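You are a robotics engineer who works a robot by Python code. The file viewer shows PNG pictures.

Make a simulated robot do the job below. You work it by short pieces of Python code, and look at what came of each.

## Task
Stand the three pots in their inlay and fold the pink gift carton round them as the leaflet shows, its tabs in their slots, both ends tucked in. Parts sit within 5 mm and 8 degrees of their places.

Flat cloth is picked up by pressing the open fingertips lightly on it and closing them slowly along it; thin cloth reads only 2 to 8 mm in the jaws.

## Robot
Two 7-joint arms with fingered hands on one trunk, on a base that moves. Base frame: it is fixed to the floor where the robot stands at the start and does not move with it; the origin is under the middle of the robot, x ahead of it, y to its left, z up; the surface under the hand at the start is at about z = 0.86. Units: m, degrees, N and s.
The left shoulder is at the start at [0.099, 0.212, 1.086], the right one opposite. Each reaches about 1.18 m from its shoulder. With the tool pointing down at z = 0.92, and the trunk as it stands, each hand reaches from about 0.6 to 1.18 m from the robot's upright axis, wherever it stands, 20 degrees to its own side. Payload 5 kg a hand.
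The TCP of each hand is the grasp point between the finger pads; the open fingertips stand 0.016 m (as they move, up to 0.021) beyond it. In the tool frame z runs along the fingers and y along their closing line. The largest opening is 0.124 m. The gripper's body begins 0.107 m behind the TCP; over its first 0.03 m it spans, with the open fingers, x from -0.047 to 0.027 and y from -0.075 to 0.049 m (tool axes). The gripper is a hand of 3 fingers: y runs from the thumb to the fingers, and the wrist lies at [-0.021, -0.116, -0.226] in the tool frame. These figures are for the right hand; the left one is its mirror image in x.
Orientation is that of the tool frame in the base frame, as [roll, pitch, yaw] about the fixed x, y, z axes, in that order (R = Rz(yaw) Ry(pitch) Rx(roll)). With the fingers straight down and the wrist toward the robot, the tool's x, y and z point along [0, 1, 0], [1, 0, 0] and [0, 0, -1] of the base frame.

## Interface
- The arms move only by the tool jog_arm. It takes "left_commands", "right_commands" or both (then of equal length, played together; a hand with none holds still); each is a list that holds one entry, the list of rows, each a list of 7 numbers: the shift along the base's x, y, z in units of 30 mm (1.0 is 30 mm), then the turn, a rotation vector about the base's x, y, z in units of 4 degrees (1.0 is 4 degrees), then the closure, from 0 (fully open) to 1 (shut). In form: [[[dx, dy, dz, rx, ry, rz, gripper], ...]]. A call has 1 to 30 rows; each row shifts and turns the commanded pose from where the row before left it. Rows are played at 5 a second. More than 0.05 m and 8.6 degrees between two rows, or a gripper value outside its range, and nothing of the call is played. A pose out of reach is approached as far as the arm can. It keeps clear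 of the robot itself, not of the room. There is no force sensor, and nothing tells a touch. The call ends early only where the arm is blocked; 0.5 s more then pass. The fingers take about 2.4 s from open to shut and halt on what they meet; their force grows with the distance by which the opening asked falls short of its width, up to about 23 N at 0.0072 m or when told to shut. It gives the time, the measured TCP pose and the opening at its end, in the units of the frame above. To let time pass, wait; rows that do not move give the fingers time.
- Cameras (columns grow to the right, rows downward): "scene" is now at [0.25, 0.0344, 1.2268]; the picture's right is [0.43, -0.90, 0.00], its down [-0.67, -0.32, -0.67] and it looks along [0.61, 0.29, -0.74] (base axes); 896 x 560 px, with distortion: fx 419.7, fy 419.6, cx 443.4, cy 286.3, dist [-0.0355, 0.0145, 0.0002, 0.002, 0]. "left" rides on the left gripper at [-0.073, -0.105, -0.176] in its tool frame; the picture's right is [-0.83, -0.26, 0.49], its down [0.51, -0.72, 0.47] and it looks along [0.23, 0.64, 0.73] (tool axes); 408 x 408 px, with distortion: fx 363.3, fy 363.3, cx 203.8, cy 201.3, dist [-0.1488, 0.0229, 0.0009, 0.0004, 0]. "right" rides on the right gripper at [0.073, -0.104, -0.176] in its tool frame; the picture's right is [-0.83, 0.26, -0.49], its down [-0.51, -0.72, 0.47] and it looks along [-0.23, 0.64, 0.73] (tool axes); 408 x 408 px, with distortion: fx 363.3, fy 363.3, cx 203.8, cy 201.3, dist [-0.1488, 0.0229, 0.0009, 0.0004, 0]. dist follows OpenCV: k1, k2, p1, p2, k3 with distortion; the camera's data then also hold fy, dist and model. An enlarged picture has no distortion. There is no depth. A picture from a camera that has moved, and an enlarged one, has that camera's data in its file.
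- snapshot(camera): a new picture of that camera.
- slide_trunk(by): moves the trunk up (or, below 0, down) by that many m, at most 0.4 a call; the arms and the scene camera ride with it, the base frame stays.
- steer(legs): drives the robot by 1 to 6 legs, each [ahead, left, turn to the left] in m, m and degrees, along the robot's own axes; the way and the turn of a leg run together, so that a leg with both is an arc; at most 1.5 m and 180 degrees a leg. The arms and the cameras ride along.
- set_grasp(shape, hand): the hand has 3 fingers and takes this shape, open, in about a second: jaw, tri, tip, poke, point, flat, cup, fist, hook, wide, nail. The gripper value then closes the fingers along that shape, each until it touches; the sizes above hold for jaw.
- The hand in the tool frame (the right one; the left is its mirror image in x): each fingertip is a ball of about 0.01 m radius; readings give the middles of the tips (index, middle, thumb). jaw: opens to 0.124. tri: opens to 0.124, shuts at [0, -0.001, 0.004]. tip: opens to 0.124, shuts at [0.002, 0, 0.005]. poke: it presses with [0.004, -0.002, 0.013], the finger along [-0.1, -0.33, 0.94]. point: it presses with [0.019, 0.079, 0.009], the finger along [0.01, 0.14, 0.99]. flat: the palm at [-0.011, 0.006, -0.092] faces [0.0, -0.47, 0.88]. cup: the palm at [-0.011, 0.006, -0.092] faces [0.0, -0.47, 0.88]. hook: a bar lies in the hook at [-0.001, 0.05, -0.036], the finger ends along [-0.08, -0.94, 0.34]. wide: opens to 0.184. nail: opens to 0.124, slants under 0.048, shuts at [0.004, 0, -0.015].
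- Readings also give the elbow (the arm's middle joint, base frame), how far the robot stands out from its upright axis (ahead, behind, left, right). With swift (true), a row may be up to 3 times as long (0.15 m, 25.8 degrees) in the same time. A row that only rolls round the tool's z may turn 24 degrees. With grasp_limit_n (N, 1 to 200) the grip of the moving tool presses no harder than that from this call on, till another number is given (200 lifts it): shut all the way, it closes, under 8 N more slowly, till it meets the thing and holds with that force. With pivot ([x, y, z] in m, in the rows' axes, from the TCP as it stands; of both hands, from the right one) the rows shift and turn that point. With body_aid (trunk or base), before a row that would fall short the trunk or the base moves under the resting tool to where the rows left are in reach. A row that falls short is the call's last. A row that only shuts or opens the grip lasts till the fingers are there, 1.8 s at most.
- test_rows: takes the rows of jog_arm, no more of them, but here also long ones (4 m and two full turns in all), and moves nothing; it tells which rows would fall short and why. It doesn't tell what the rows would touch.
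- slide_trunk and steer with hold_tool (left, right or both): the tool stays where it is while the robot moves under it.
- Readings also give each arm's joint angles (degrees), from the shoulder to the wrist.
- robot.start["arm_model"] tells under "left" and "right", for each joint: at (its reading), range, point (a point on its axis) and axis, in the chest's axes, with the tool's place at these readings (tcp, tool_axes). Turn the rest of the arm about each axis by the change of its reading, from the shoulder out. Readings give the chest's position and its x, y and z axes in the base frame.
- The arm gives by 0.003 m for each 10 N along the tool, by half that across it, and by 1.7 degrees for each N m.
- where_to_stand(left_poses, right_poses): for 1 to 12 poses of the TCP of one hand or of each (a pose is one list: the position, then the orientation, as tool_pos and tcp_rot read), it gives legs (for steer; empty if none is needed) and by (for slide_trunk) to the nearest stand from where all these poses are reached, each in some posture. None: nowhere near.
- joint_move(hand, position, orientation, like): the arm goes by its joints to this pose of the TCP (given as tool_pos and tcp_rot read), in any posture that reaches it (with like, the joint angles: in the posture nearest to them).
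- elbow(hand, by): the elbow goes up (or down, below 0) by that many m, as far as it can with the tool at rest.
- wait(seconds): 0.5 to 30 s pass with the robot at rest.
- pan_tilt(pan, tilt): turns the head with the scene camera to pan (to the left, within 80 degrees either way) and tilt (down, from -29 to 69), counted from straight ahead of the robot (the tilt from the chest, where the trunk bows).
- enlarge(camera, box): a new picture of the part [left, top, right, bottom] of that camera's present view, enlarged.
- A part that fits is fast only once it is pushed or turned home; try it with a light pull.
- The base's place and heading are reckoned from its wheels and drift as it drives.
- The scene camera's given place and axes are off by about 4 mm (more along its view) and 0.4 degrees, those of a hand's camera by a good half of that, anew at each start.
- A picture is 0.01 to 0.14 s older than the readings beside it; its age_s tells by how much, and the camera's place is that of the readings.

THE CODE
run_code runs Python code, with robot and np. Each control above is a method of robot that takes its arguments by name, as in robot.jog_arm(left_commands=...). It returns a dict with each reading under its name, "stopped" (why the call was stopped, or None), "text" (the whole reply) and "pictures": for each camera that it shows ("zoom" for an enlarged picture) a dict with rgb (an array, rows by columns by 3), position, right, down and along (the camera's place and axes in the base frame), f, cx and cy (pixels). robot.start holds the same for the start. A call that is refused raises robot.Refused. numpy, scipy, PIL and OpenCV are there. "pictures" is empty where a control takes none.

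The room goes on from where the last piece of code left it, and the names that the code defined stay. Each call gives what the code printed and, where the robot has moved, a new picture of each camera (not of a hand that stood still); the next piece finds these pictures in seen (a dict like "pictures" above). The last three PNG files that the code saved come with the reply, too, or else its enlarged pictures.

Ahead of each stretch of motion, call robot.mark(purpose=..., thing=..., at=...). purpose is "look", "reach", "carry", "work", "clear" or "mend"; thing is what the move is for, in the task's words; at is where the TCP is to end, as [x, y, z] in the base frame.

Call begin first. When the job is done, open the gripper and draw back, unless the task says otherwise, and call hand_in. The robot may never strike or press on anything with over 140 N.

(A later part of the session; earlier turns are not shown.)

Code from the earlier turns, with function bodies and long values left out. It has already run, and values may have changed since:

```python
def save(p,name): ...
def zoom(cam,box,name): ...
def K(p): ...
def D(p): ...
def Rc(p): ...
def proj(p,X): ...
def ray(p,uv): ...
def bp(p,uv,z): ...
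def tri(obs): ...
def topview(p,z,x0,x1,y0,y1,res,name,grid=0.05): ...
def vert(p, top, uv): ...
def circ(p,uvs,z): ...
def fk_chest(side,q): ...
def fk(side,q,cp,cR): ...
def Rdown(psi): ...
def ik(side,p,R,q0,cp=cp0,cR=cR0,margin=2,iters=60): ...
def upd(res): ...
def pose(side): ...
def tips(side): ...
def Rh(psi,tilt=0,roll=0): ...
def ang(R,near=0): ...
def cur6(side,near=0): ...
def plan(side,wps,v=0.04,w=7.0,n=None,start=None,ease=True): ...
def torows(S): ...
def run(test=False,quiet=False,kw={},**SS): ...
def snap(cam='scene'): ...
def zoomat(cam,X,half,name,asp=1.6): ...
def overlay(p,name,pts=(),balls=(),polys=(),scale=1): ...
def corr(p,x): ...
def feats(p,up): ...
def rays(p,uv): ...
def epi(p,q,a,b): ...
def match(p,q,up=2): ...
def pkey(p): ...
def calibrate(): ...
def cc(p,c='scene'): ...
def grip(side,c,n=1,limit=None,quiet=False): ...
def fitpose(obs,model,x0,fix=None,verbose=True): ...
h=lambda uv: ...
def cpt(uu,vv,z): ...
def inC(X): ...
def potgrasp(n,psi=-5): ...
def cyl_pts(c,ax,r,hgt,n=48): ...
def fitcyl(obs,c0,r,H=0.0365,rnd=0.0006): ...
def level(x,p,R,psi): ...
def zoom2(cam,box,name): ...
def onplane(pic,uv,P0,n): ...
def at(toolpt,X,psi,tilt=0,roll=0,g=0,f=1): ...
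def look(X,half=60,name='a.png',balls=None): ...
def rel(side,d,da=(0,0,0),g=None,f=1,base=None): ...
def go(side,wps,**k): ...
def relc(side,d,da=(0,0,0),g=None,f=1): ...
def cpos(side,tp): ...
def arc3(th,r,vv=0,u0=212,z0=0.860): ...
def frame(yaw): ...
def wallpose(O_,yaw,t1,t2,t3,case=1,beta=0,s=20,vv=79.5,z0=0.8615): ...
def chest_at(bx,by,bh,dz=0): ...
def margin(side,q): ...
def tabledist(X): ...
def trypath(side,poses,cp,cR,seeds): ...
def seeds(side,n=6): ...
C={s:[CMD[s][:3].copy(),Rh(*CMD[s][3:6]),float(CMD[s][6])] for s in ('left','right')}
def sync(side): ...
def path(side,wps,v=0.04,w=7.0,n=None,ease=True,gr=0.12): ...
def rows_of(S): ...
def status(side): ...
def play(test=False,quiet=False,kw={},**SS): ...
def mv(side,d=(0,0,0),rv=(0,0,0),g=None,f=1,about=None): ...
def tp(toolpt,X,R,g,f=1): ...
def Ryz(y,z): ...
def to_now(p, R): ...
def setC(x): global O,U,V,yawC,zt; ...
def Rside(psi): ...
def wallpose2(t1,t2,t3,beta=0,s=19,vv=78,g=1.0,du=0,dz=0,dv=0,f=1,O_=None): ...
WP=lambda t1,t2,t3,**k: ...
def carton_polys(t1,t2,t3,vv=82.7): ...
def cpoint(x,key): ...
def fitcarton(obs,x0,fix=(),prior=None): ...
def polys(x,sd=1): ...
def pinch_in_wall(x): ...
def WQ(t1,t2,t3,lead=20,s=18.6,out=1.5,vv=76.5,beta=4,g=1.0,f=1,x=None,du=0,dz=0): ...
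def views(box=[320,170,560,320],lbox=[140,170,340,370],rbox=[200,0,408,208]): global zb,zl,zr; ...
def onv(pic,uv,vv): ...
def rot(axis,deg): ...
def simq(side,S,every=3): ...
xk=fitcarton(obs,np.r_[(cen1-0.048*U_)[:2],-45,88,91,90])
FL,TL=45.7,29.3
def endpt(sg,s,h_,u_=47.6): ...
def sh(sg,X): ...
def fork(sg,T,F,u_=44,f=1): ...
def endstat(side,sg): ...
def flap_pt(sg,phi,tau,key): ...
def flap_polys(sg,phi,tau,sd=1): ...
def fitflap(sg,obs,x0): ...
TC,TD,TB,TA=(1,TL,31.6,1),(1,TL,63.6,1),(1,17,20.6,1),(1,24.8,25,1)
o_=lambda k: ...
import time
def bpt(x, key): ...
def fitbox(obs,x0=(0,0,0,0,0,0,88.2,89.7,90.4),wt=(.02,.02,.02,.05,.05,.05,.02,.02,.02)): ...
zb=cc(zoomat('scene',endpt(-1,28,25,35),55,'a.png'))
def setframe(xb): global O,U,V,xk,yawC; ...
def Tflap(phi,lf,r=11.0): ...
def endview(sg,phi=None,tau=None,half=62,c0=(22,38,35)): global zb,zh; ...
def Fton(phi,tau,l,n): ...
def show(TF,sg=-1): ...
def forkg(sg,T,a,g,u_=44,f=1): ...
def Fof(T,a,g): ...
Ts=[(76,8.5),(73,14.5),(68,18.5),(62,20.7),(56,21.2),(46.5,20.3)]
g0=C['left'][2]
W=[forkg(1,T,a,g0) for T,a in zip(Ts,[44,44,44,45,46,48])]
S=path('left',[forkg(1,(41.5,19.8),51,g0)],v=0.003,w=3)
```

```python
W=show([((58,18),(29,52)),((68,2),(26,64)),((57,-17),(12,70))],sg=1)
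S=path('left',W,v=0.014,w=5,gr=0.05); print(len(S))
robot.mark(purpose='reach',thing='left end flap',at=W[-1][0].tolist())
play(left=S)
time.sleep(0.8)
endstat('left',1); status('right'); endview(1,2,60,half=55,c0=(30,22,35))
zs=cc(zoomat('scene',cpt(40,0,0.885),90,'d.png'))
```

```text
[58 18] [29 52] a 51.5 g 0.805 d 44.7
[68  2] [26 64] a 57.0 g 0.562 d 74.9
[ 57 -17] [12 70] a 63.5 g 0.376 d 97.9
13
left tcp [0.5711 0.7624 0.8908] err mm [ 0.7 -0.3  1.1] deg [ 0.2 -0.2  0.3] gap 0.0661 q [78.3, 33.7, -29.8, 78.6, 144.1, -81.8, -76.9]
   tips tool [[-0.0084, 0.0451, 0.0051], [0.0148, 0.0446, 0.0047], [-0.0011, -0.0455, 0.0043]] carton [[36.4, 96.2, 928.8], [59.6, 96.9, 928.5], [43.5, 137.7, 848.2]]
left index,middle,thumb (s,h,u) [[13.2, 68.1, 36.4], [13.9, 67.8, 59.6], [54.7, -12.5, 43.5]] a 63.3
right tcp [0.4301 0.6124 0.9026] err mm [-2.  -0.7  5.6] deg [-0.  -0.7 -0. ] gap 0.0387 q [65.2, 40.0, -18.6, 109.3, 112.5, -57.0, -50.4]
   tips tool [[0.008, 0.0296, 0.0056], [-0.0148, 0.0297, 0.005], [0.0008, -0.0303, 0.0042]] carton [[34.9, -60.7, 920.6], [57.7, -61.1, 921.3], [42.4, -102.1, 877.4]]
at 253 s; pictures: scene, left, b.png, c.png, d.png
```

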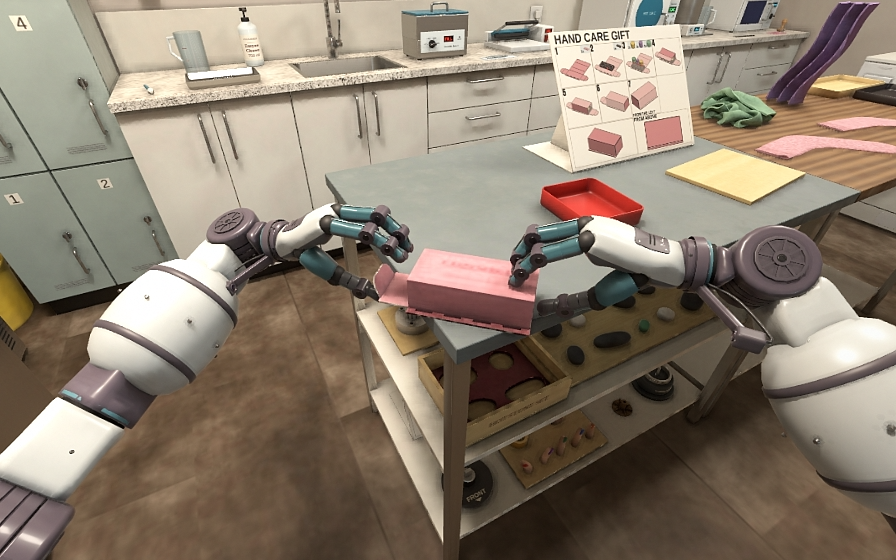

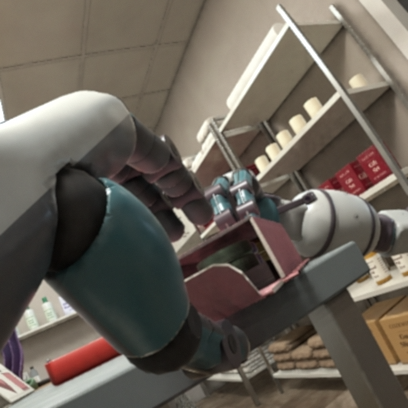

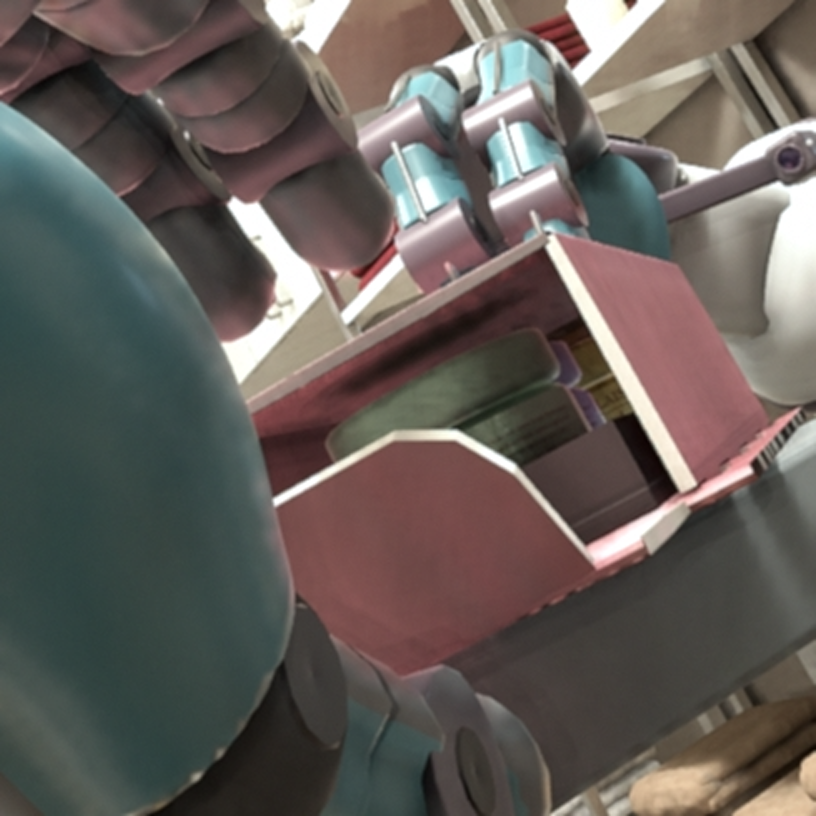

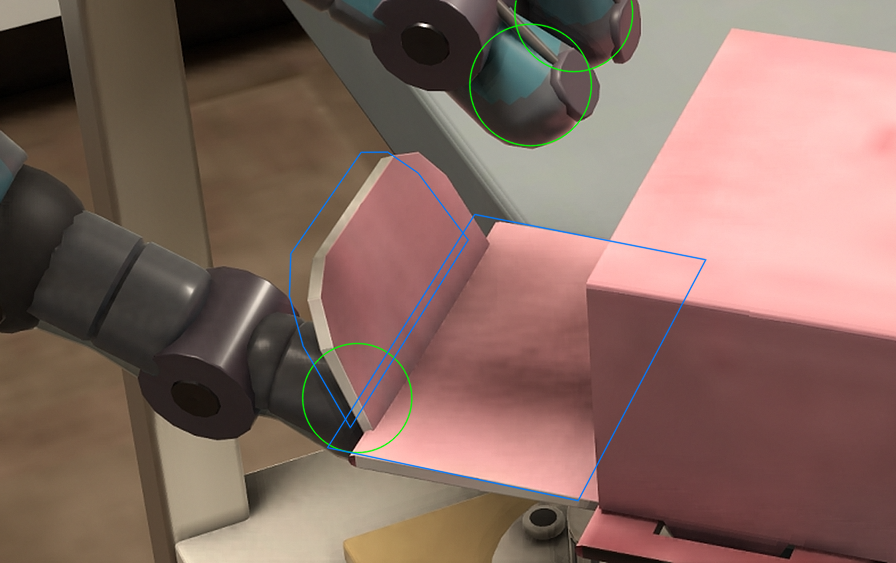

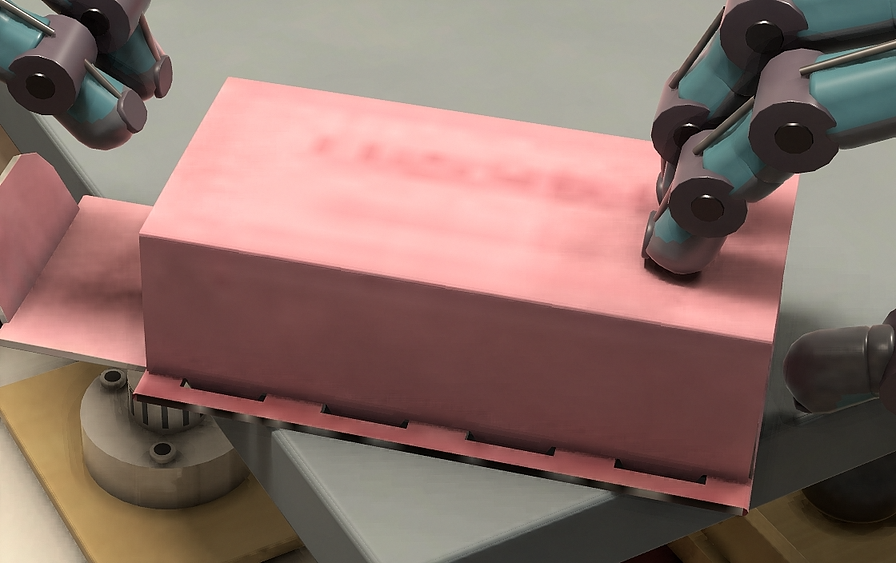

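```python
obs=[(zs,'lipL',(136,393)),(zs,'lipR',(747,509)),(zs,(2,77,83,-1),(139,235)),(zs,(2,77,-83,-1),(771,343)),(zs,(2,0,83,-1),(229,77)),(zs,(3,47,83,-1),(147,372)),(zs,(3,47,-83,-1),(751,483)),
(zb,(0,11.8,83,1),(598,500)),(zb,(2,77,83,-1),(586,285)),(zb,(2,0,83,-1),(732,29)),(zb,'lipL',(580,544)),
(zh,(2,77,83,-1),h((553,234))),(zh,(3,47,83,-1),h((696,485))),(zh,'lipL',h((755,462))),(zh,'lipR',h((800,408)))]
xb=fitbox(obs,x0=(0,-4,0,0,0,0,89.1,90.8,91.7))
setframe(xb); endstat('left',1); endstat('right',-1)
fitflap(1,[(zb,(0,FL,11.8,1),(355,455)),(zb,(0,FL,83.3,1),(497,222)),(zb,TC,(325,258)),(zb,TD,(393,156)),(zh,o_(TC),h((393,441))),(zh,o_(TB),h((512,473)))],[2,60])
```

```text
du,dv,dz [ 1.3 -4.3 -0. ] rU,rV,rZ [0.26 0.15 0.09] angles [89.5 91.  91.8] wall bottom u 11.3 above base top -0.7 res [0.4 0.5 0.9 1.3 0.9 0.3 0.3 1.  0.6 0.7 0.3 0.8 1.9 0.2 1.5]
[0.4541 0.6998 0.    ] -42.66171065077232
left index,middle,thumb (s,h,u) [[17.5, 68.1, 35.3], [18.1, 67.8, 58.5], [58.9, -12.5, 42.5]] a 63.3
right index,middle,thumb (s,h,u) [[-26.6, 59.9, 33.5], [-26.2, 60.6, 56.3], [14.9, 16.7, 41.0]] a 47.6
flap 1.1 tongue 64.5 tip [57.8 27.6 47.6] res [0.8 0.9 0.5 0.5 1.4 1.9]
at 253 s; pictures: none, as the robot has not moved
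```

```python
W=show([((42,-16),(-4,69)),((39,-15),(-8,62)),(Tflap(2,40),(-8,58)),(Tflap(18,39),(-8.5,58)),(Tflap(32,39),(-9,58.3))],sg=1)
W=[W[0]+(),W[1][:3]+(0.8,)]+[w_[:3]+(0.6,) for w_ in W[2:]]
W[0]=W[0][:3]+(1.3,)
S=path('left',W,v=0.008,w=4.5,gr=0.06); print(len(S))
robot.mark(purpose='work',thing='left end flap',at=W[-1][0].tolist())
play(left=S)
time.sleep(1.0)
endstat('left',1); status('right'); endview(1,36,63,half=58,c0=(20,35,35))
```

```text
[ 42 -16] [-4 69] a 62.5 g 0.386 d 96.6
[ 39 -15] [-8 62] a 59.6 g 0.438 d 90.2
[40.4 -9.6] [-8 58] a 55.5 g 0.495 d 83.1
[40.5  1.6] [-8.5 58. ] a 50.2 g 0.563 d 74.7
[38.9 11.3] [-9.  58.3] a 45.7 g 0.624 d 67.1
12
left tcp [0.5558 0.7433 0.9001] err mm [ 1.4 -0.5  1.2] deg [-0.1 -0.  -0. ] gap 0.0453 q [85.7, 36.9, -36.8, 84.6, 132.6, -79.0, -69.1]
   tips tool [[-0.0083, 0.0317, 0.0034], [0.0152, 0.0336, 0.0034], [-0.001, -0.0207, 0.0009]] carton [[37.0, 76.4, 920.4], [60.5, 75.0, 921.8], [44.4, 114.7, 884.6]]
left index,middle,thumb (s,h,u) [[-6.6, 59.7, 37.0], [-8.0, 61.1, 60.5], [31.7, 23.9, 44.4]] a 45.8
right tcp [0.4302 0.6134 0.9023] err mm [-1.9  0.3  5.3] deg [-0.1 -0.9 -0.1] gap 0.0377 q [65.1, 39.9, -18.6, 109.3, 112.5, -57.1, -50.5]
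   tips tool [[0.0078, 0.0277, 0.0056], [-0.0161, 0.0291, 0.0051], [0.0008, -0.0303, 0.0042]] carton [[33.1, -56.9, 918.9], [57.0, -56.4, 920.6], [40.4, -97.0, 877.1]]
at 255 s; pictures: scene, left, a.png, b.png, c.png
```

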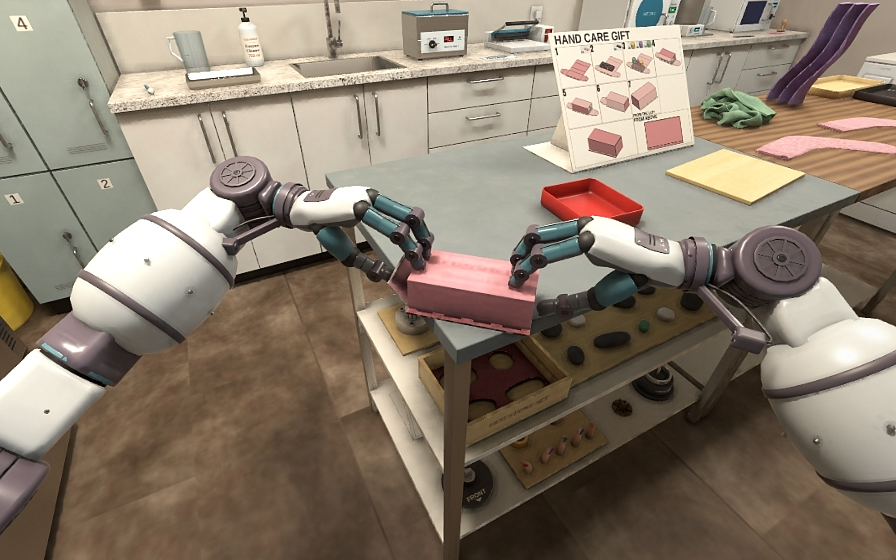

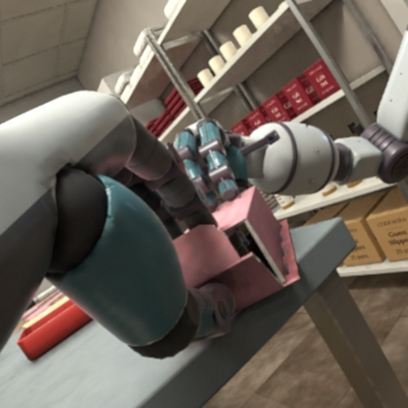

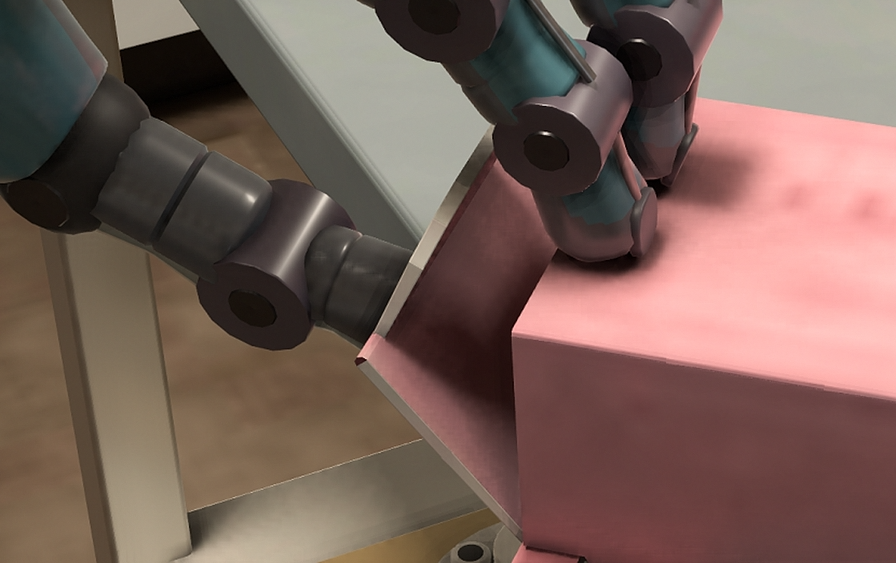

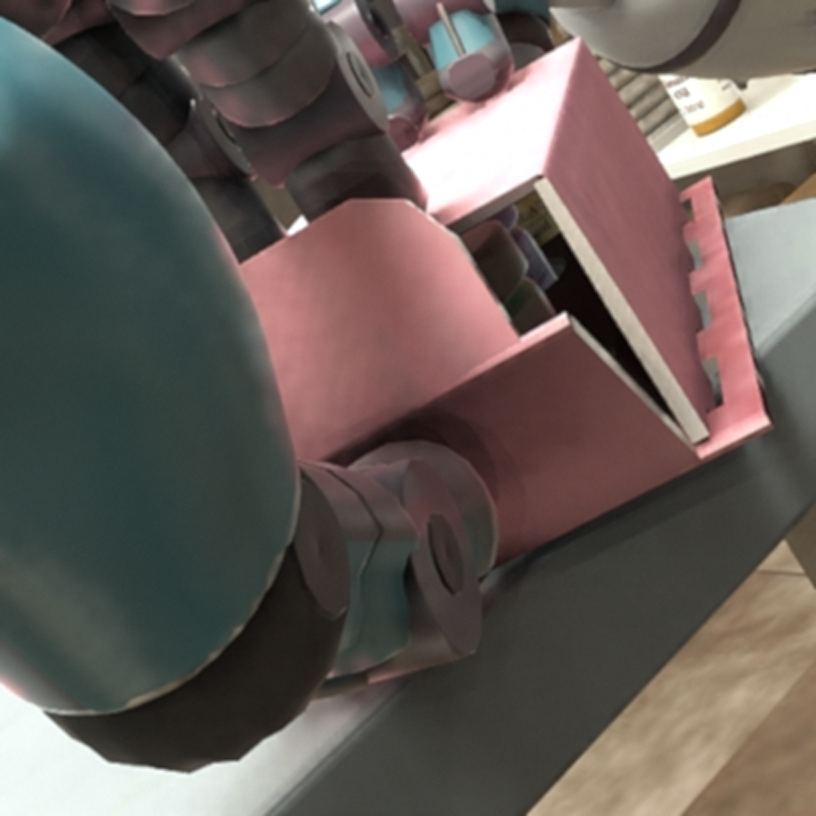

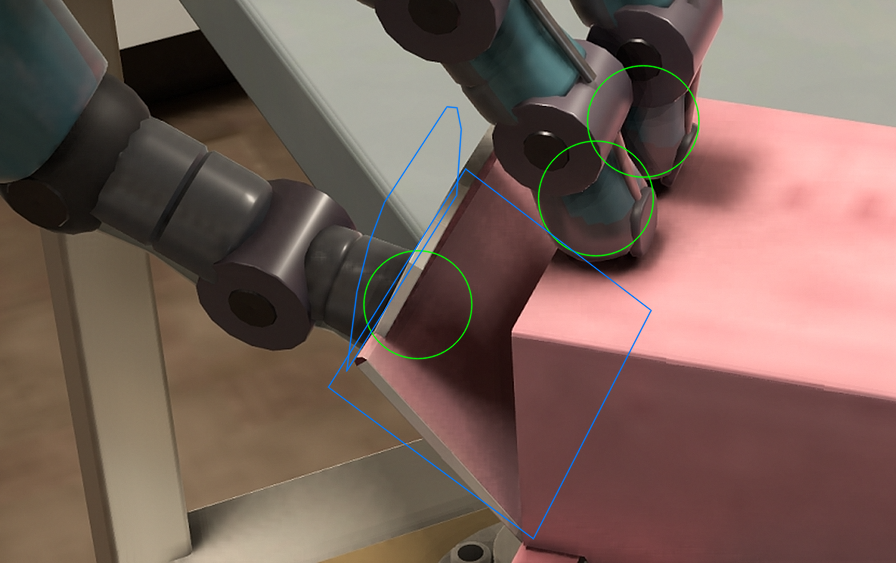

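```python
W=show([(Tflap(38,40),(-4,70)),(Tflap(43,40,9.5),(13,78)),(Tflap(48,40,8.5),(29,75)),(Tflap(50,40,8),(34.5,66)),(Tflap(50,40,8),(34.5,57.8))],sg=1)
S=path('left',W,v=0.008,w=4.8,gr=0.04); print(len(S))
robot.mark(purpose='work',thing='left end tongue',at=W[-1][0].tolist())
play(left=S)
upd(robot.wait(seconds=0.7)); status('left')
endstat('left',1); status('right'); endview(1,53,63,half=52,c0=(20,38,35))
```

```text
[38.3 16. ] [-4 70] a 53.2 g 0.612 d 68.6
[35.7 20.3] [13 78] a 69.9 g 0.666 d 62.0
[33.1 24. ] [29 75] a 87.1 g 0.753 d 51.1
[31.8 25.5] [34.5 66. ] a 95.9 g 0.838 d 40.6
[31.8 25.5] [34.5 57.8] a 97.4 g 0.904 d 32.4
16
left tcp [0.5697 0.7597 0.9014] err mm [ 1.7  1.3 -1.2] deg [ 0.2 -0.2  0.2] gap 0.0249 q [66.8, 11.7, -4.8, 72.2, 148.0, -89.1, -73.7]
   tips tool [[-0.0084, 0.0212, 0.0043], [0.015, 0.0229, 0.004], [-0.0013, -0.0159, 0.0021]] carton [[36.0, 120.7, 923.0], [59.4, 121.3, 924.6], [43.1, 118.3, 885.9]]
left tcp [0.5696 0.7597 0.9014] err mm [ 1.6  1.3 -1.2] deg [ 0.2 -0.2  0.2] gap 0.0212 q [66.8, 11.7, -4.8, 72.2, 148.0, -89.1, -73.7]
   tips tool [[-0.0081, 0.0195, 0.0046], [0.015, 0.0205, 0.0038], [-0.0012, -0.015, 0.003]] carton [[36.3, 120.1, 921.3], [59.4, 121.1, 922.2], [43.2, 117.5, 886.9]]
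left index,middle,thumb (s,h,u) [[37.1, 60.6, 36.3], [38.1, 61.5, 59.4], [34.5, 26.2, 43.2]] a 82.9
right tcp [0.4304 0.6132 0.9024] err mm [-1.7  0.1  5.4] deg [-0.1 -0.9 -0.1] gap 0.0389 q [65.1, 39.9, -18.6, 109.3, 112.5, -57.0, -50.6]
   tips tool [[0.0078, 0.0279, 0.0042], [-0.0161, 0.0291, 0.0051], [0.0008, -0.0303, 0.0042]] carton [[33.3, -57.8, 920.1], [57.2, -56.4, 920.7], [40.7, -97.0, 877.2]]
at 260 s; pictures: scene, left, a.png, b.png, c.png
```

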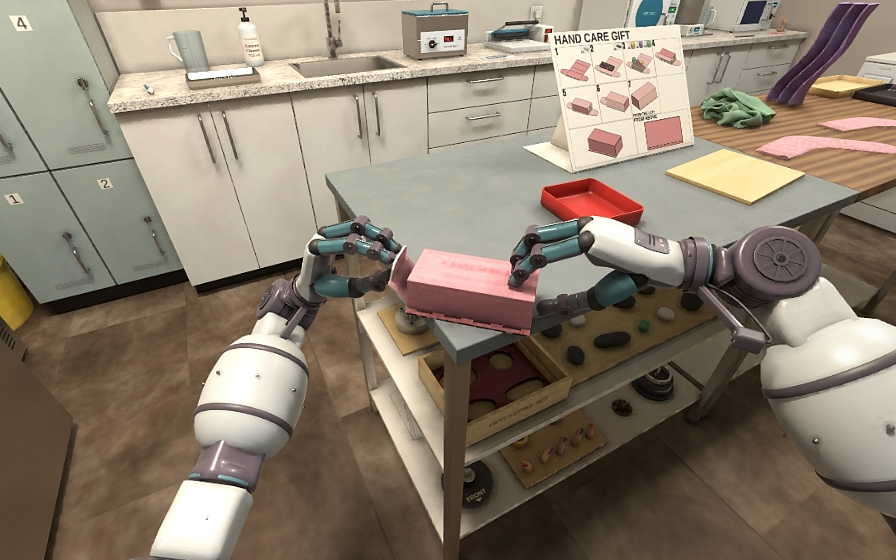

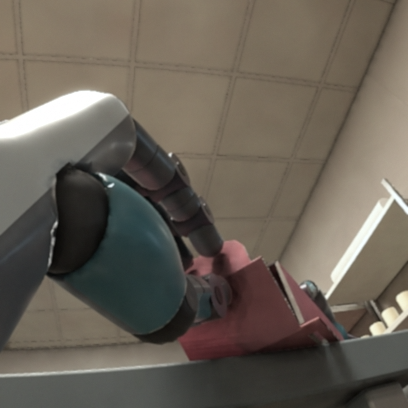

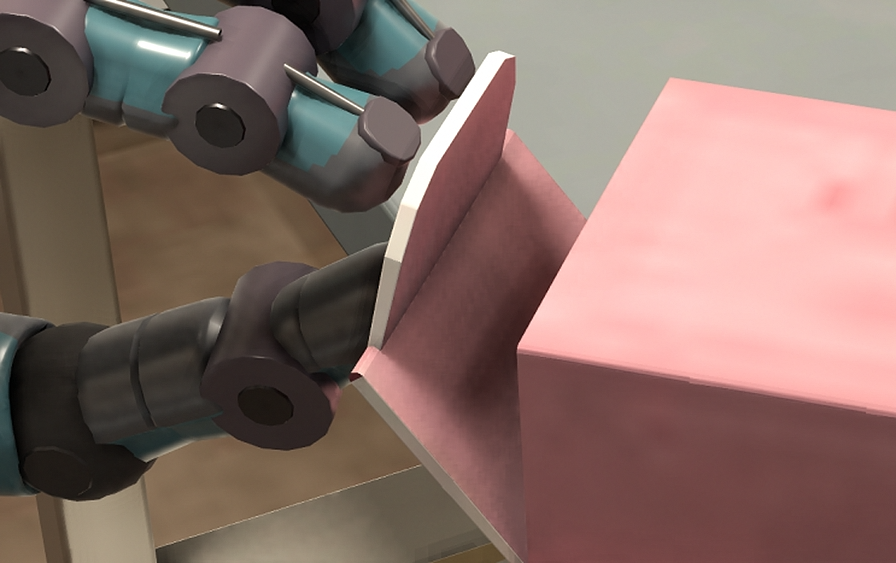

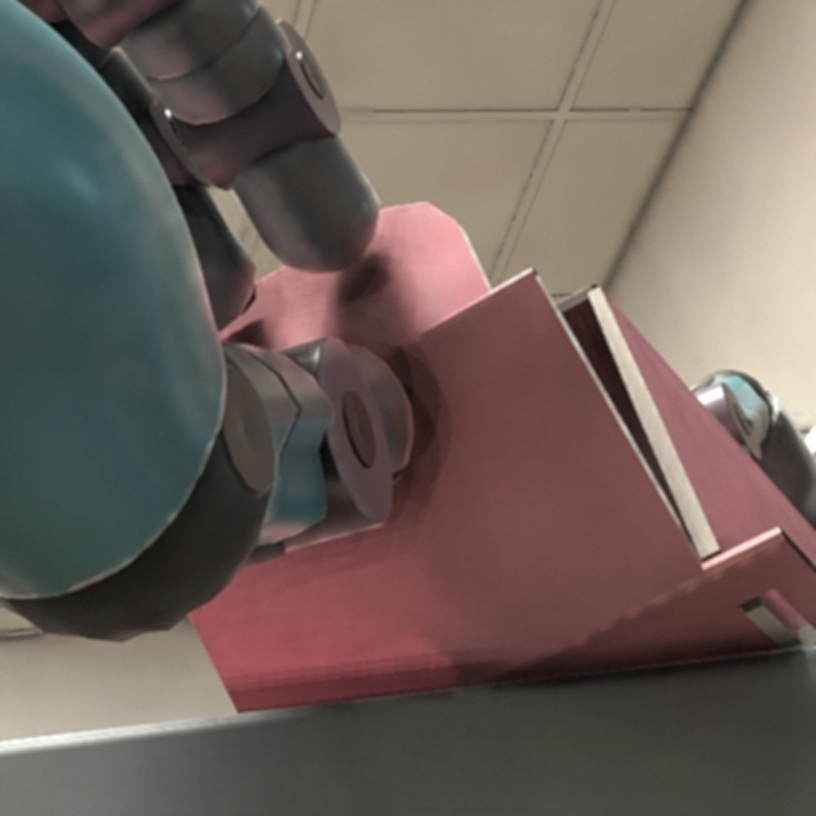

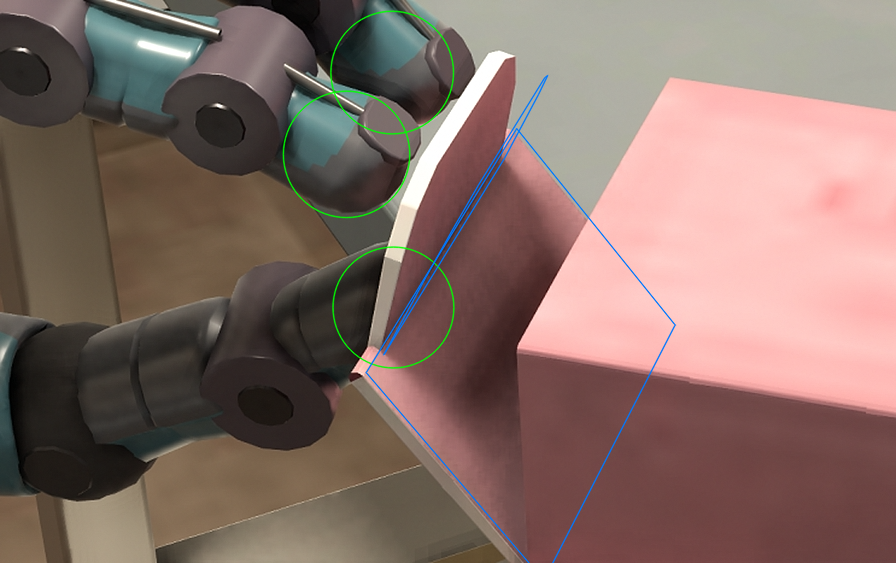

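```python
fitflap(1,[(zb,(0,FL,11.8,1),(360,373)),(zb,(0,FL,83.3,1),(512,130)),(zb,TC,(440,160)),(zb,TD,(515,57)),(zb,TB,(401,262)),(zh,o_(TC),h((425,202))),(zh,o_((0,FL,11.8)),h((528,272)))],[50,58])
upd(robot.wait(seconds=0.8)); status('left'); endstat('left',1)
```

```text
flap 52.8 tongue 51.9 tip [20.2 64.7 47.6] res [0.8 0.7 1.4 0.8 1.  4.6 2.2]
left tcp [0.5696 0.7597 0.9014] err mm [ 1.6  1.3 -1.2] deg [ 0.1 -0.1  0.1] gap 0.0211 q [66.8, 11.7, -4.8, 72.2, 148.0, -89.1, -73.7]
   tips tool [[-0.0082, 0.0186, 0.0039], [0.0158, 0.02, 0.0045], [-0.001, -0.0147, 0.0021]] carton [[36.2, 120.8, 920.3], [60.2, 120.4, 921.8], [43.4, 118.4, 887.1]]
left index,middle,thumb (s,h,u) [[37.8, 59.6, 36.2], [37.4, 61.1, 60.2], [35.4, 26.4, 43.4]] a 82.8
at 263 s; pictures: scene
```

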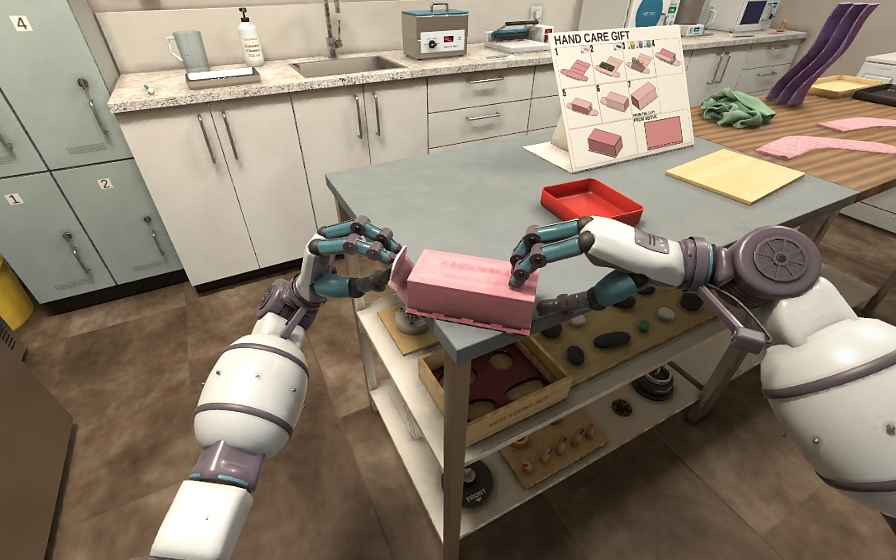

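```python
g0=C['left'][2]
TA_=[((28.6,21),100),((30.5,20.3),82),((32.5,18.9),63)]
for T,a in TA_: print(T,Fof(T,a,g0))
W=[forkg(1,T,a,g0) for T,a in TA_]; W[0]=W[0][:3]+(0.4,)
S=path('left',W,v=0.006,w=4); print(len(S))
robot.mark(purpose='work',thing='left end tongue',at=W[-1][0].tolist())
play(left=S)
upd(robot.wait(seconds=0.5)); status('left')
endstat('left',1); endview(1,47,113,half=52,c0=(20,38,35))
```

```text
(28.6, 21) [32.7 53.1]
(30.5, 20.3) [24.5 52.2]
(32.5, 18.9) [16.5 47.1]
15
left tcp [0.5659 0.7557 0.9031] err mm [4.4 4.3 6.9] deg [-0.6  0.2  0.5] gap 0.0138 q [74.0, 23.5, -13.9, 80.1, 130.0, -88.1, -67.5]
   tips tool [[-0.0091, 0.016, 0.0046], [0.0151, 0.0178, 0.0045], [-0.0003, -0.0172, 0.0027]] carton [[35.3, 105.6, 915.3], [59.5, 105.1, 917.1], [44.1, 122.1, 886.5]]
left tcp [0.5669 0.7562 0.9019] err mm [5.4 4.8 5.7] deg [-0.5 -0.4  0.4] gap 0.0134 q [74.3, 23.6, -14.0, 80.0, 129.8, -88.3, -67.6]
   tips tool [[-0.0091, 0.016, 0.0046], [0.0159, 0.0165, 0.0055], [-0.0003, -0.0172, 0.0027]] carton [[35.6, 106.5, 914.0], [60.6, 105.6, 914.3], [44.6, 123.3, 885.3]]
left index,middle,thumb (s,h,u) [[23.5, 53.3, 35.6], [22.6, 53.6, 60.6], [40.3, 24.6, 44.6]] a 63.1
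at 267 s; pictures: scene, left, a.png, b.png, c.png
```

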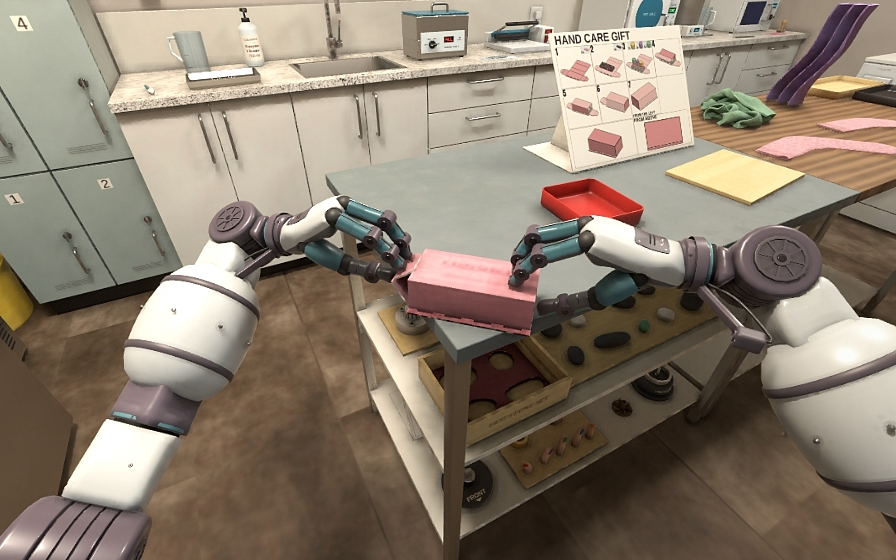

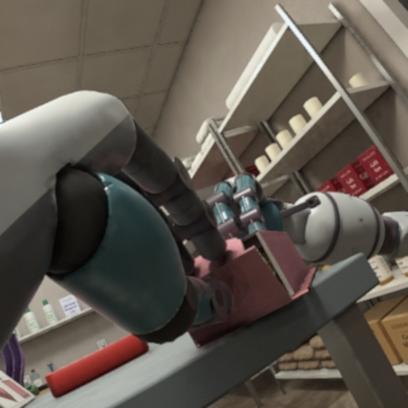

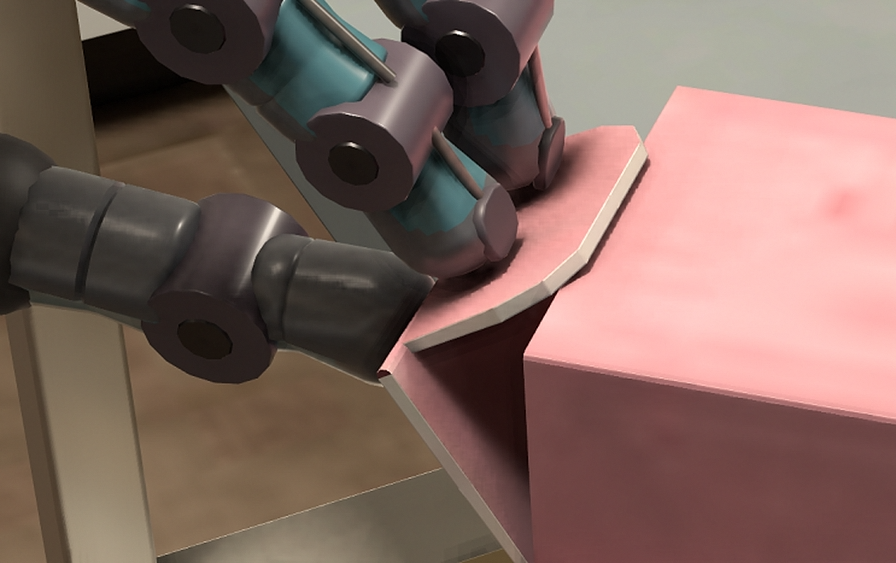

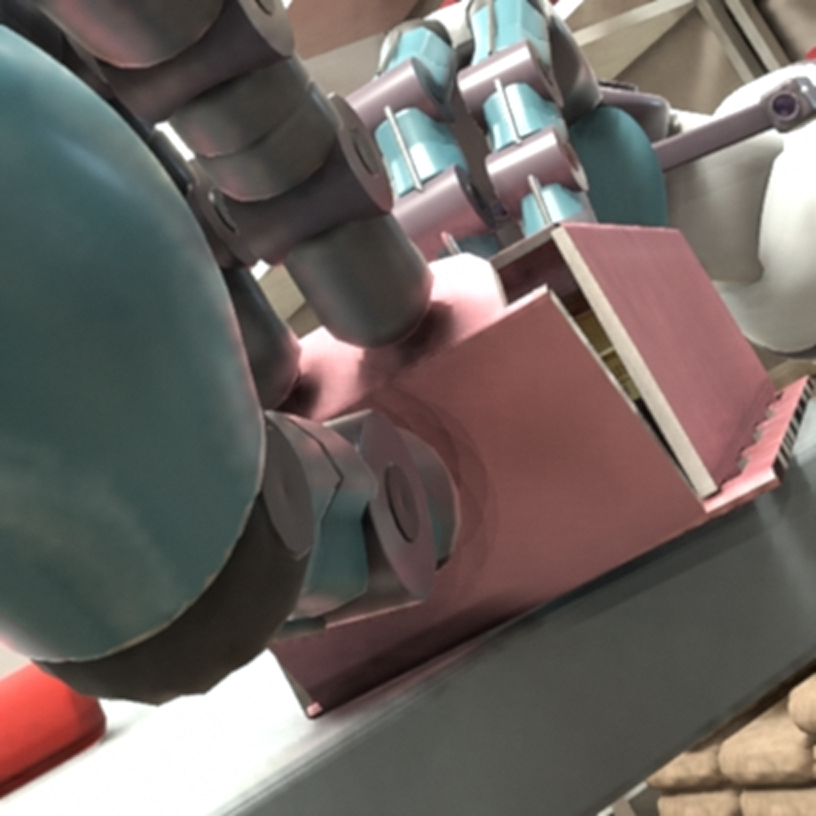

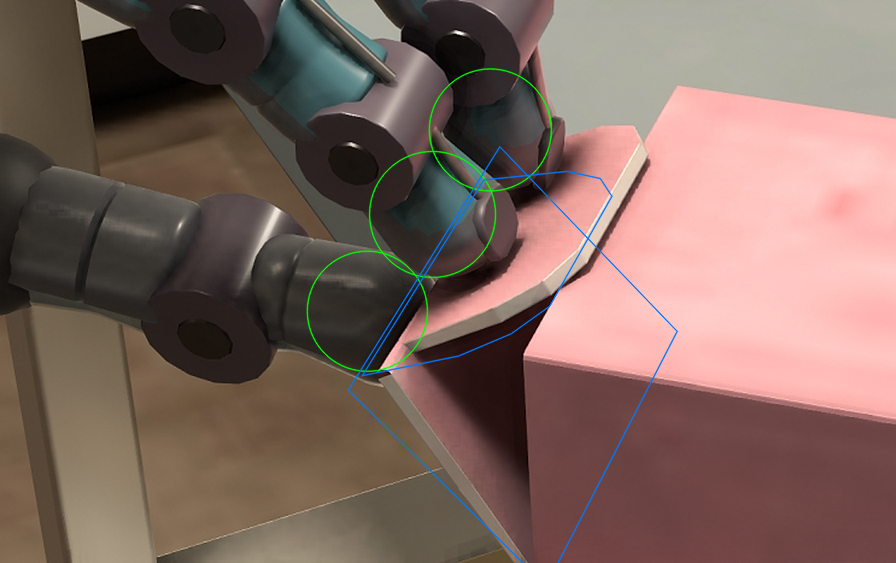

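```python
zs=cc(zoomat('scene',cpt(40,0,0.885),90,'d.png'))
fitflap(1,[(zb,(0,FL,11.8,1),(390,372)),(zb,TC,(588,264)),(zb,TD,(648,158)),(zb,o_(TC),(579,250)),(zb,TB,(502,322)),(zh,o_((0,FL,11.8)),h((545,288)))],[55,97])
overlay(zs,'e.png',polys=polys(xk),balls=list(tips('right'))+list(tips('left')))
status('right')
```

```text
flap 59.3 tongue 94.1 tip [-2.9 52.4 47.6] res [0.7 0.3 0.3 0.1 0.5 0.9]
right tcp [0.4302 0.6135 0.9028] err mm [-1.9  0.4  5.8] deg [-0.2 -0.7 -0.1] gap 0.0372 q [65.2, 39.9, -18.6, 109.3, 112.5, -57.0, -50.4]
   tips tool [[0.0079, 0.0287, 0.0058], [-0.0155, 0.0282, 0.0043], [0.0008, -0.0303, 0.0042]] carton [[32.9, -56.0, 920.0], [56.3, -57.5, 920.8], [40.3, -97.0, 877.6]]
at 267 s; pictures: d.png, e.png
```

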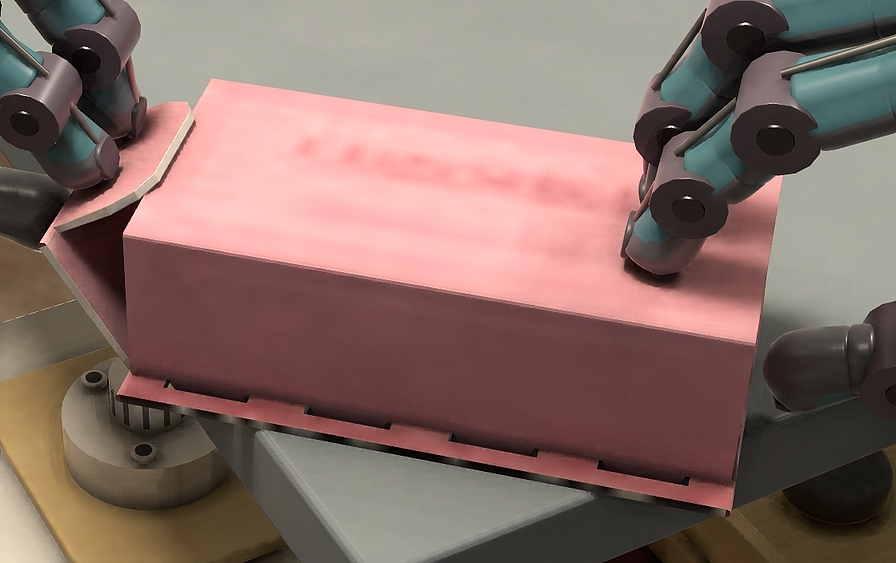

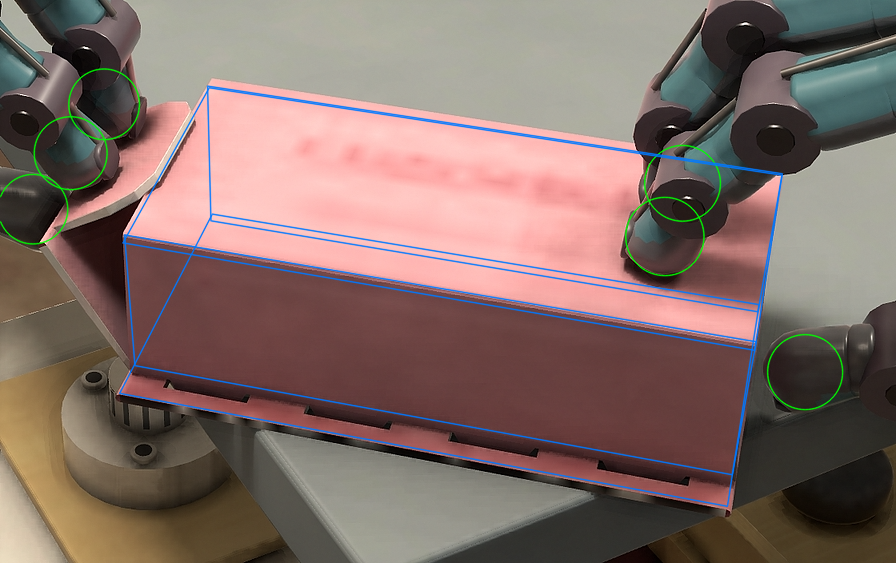

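```python
def forkF(sg,F,a,g,u_=44,f=1):
    dy=(1-g)*124+20.5; ar=np.radians(a); T=(F[0]+dy*np.cos(ar)+1.5*np.sin(ar),F[1]-dy*np.sin(ar)+1.5*np.cos(ar)); print('T',np.round(T,1)); return forkg(sg,T,a,g,u_,f)
W=[forkF(1,(23,46.8),62,g0),forkF(1,(26,43),60,g0)]
S=path('left',W,v=0.0025,w=3); print(len(S))
robot.mark(purpose='mend',thing='left end tongue',at=W[-1][0].tolist())
play(left=S)
upd(robot.wait(seconds=0.5)); status('left')
endstat('left',1); endview(1,47,112,half=52,c0=(20,38,35))
```

```text
T [39.5 18.9]
T [43.5 15.7]
8
left tcp [0.5689 0.7583 0.8947] err mm [ 0.5 -0.6  2. ] deg [0.1 0.  0.1] gap 0.0128 q [75.0, 24.6, -15.0, 79.8, 128.2, -89.2, -67.0]
   tips tool [[-0.0091, 0.016, 0.0046], [0.0152, 0.0151, 0.0049], [-0.0003, -0.0172, 0.0027]] carton [[35.7, 108.8, 906.3], [60.0, 109.0, 905.3], [44.5, 127.1, 878.5]]
left tcp [0.5689 0.7581 0.8948] err mm [ 0.5 -0.8  2.1] deg [0.1 0.1 0.1] gap 0.0128 q [75.0, 24.6, -15.0, 79.8, 128.2, -89.2, -67.0]
   tips tool [[-0.0091, 0.016, 0.0046], [0.0142, 0.0164, 0.0048], [-0.0003, -0.0172, 0.0027]] carton [[35.9, 108.7, 906.4], [59.2, 108.3, 906.6], [44.6, 126.9, 878.6]]
left index,middle,thumb (s,h,u) [[25.7, 45.7, 35.9], [25.3, 45.9, 59.2], [43.9, 17.9, 44.6]] a 60.0
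at 269 s; pictures: scene, left, a.png, b.png, c.png
```

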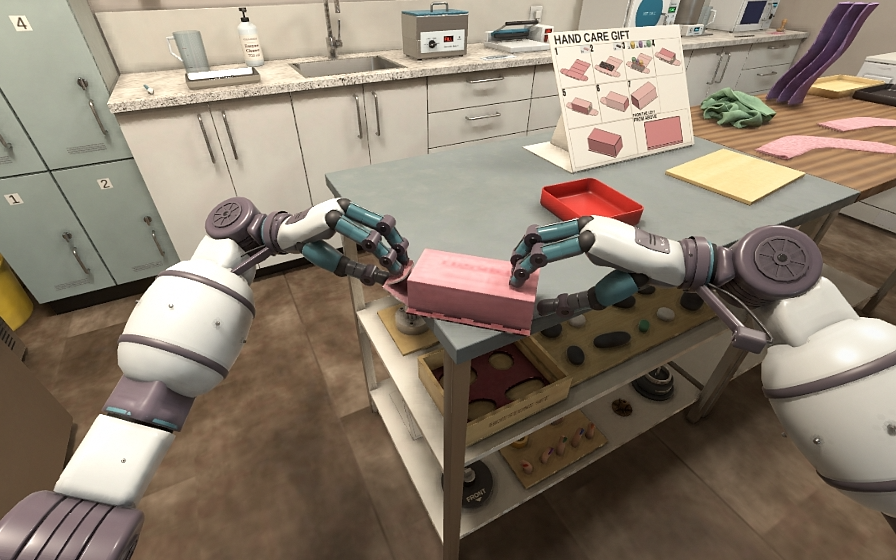

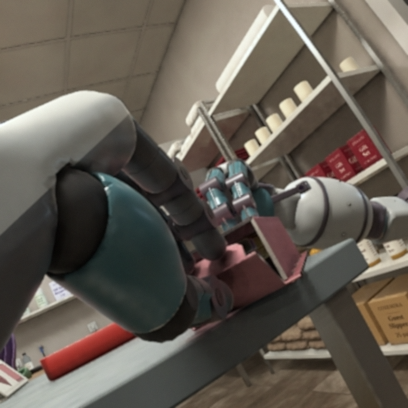

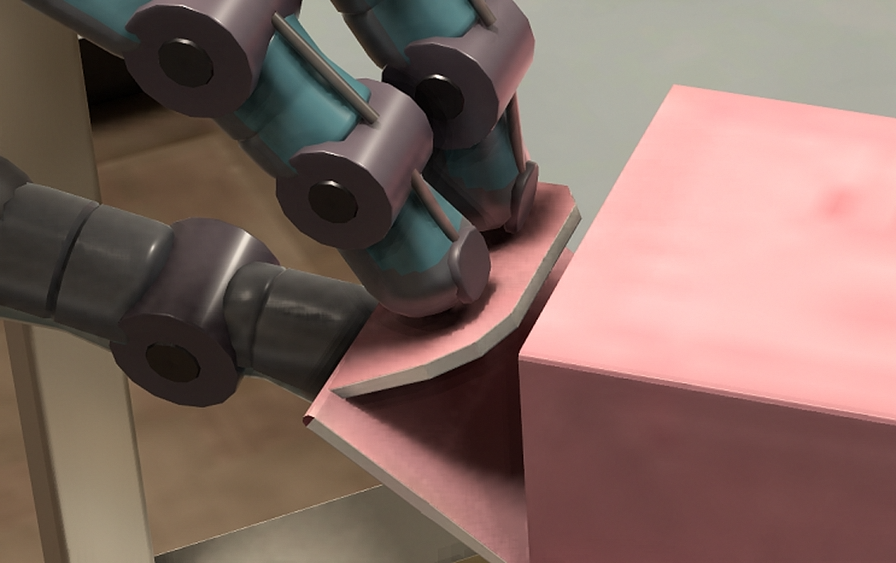

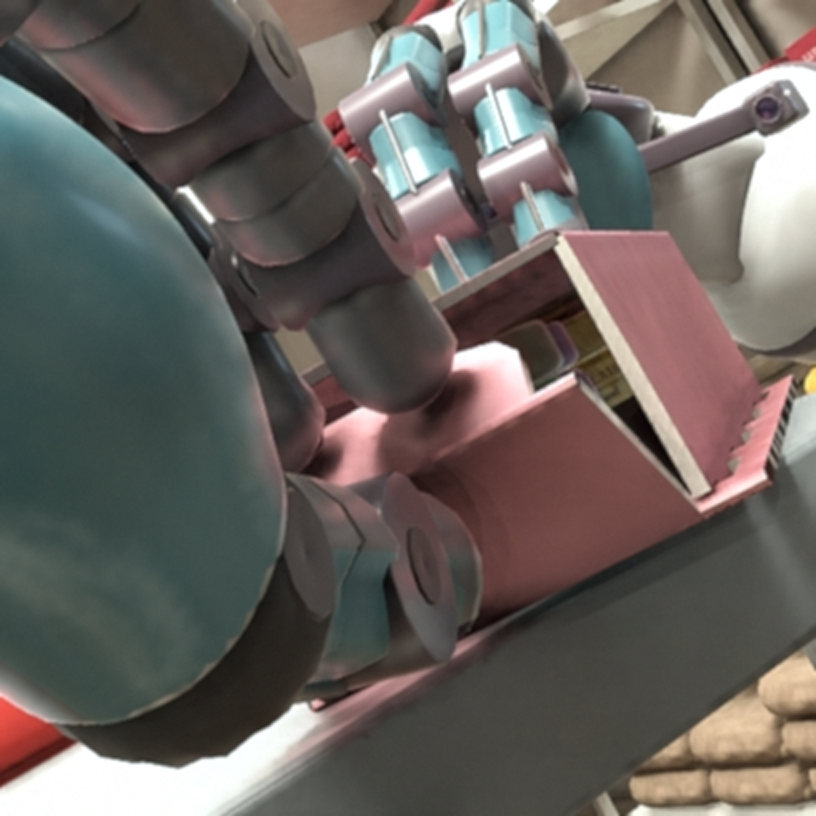

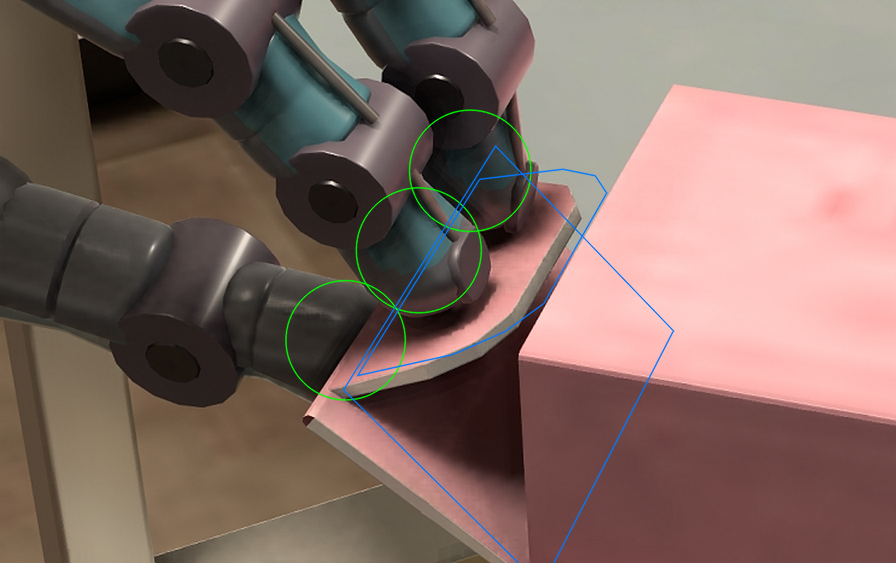

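```python
x=fitflap(1,[(zb,(0,FL,11.8,1),(313,417)),(zb,TC,(519,326)),(zb,TD,(582,216)),(zb,o_(TC),(512,314)),(zb,o_(TD),(577,204)),(zh,o_((0,FL,11.8)),h((574,376)))],[36,116])
def rel(phi,tau,F):
    H=FL*np.array([np.cos(np.radians(phi)),np.sin(np.radians(phi))]); t=np.radians(phi+tau); d=np.array(F)-H
    return np.round([d@[np.cos(t),np.sin(t)],d@[np.sin(t),-np.cos(t)]],1)
print('finger l,n',rel(*x,(25.5,45.8)),'thumb lf,n',np.round([43.9*np.cos(np.radians(x[0]))+17.9*np.sin(np.radians(x[0])),43.9*np.sin(np.radians(x[0]))-17.9*np.cos(np.radians(x[0]))],1))
```

```text
flap 37.8 tongue 122.4 tip [ 8.5 37.9 47.6] res [1.1 0.5 0.5 0.3 0.5 0.6]
finger l,n [16.  13.2] thumb lf,n [45.7 12.8]
at 269 s; pictures: none, as the robot has not moved
```

```python
W=[forkF(1,(24,44.5),74,g0),forkF(1,(20.5,46.3),85,g0)]
S=path('left',W,v=0.003,w=3.5); print(len(S))
robot.mark(purpose='work',thing='left end tongue',at=W[-1][0].tolist())
play(left=S)
upd(robot.wait(seconds=0.5)); status('left')
endstat('left',1); endview(1,49,120,half=52,c0=(20,38,35))
```

```text
T [34.4 13.8]
T [24.8 14.2]
11
left tcp [0.5631 0.7509 0.8935] err mm [2.4 0.3 1.5] deg [0.2 0.1 0.3] gap 0.0127 q [68.6, 15.6, -7.8, 74.6, 140.8, -88.9, -72.2]
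   tips tool [[-0.0079, 0.0164, 0.0052], [0.0143, 0.0159, 0.0049], [0.0005, -0.0166, 0.0037]] carton [[37.7, 104.8, 909.4], [59.9, 105.2, 908.9], [46.0, 109.2, 876.6]]
left tcp [0.5631 0.7507 0.8936] err mm [2.4 0.1 1.6] deg [0.2 0.1 0.3] gap 0.0127 q [68.6, 15.6, -7.8, 74.6, 140.8, -88.9, -72.3]
   tips tool [[-0.0091, 0.0165, 0.0052], [0.0143, 0.0159, 0.0049], [0.0005, -0.0166, 0.0037]] carton [[36.7, 104.6, 909.6], [60.1, 105.1, 909.0], [46.1, 109.1, 876.7]]
left index,middle,thumb (s,h,u) [[21.6, 48.9, 36.7], [22.1, 48.3, 60.1], [26.1, 16.0, 46.1]] a 84.9
at 272 s; pictures: scene, left, a.png, b.png, c.png
```

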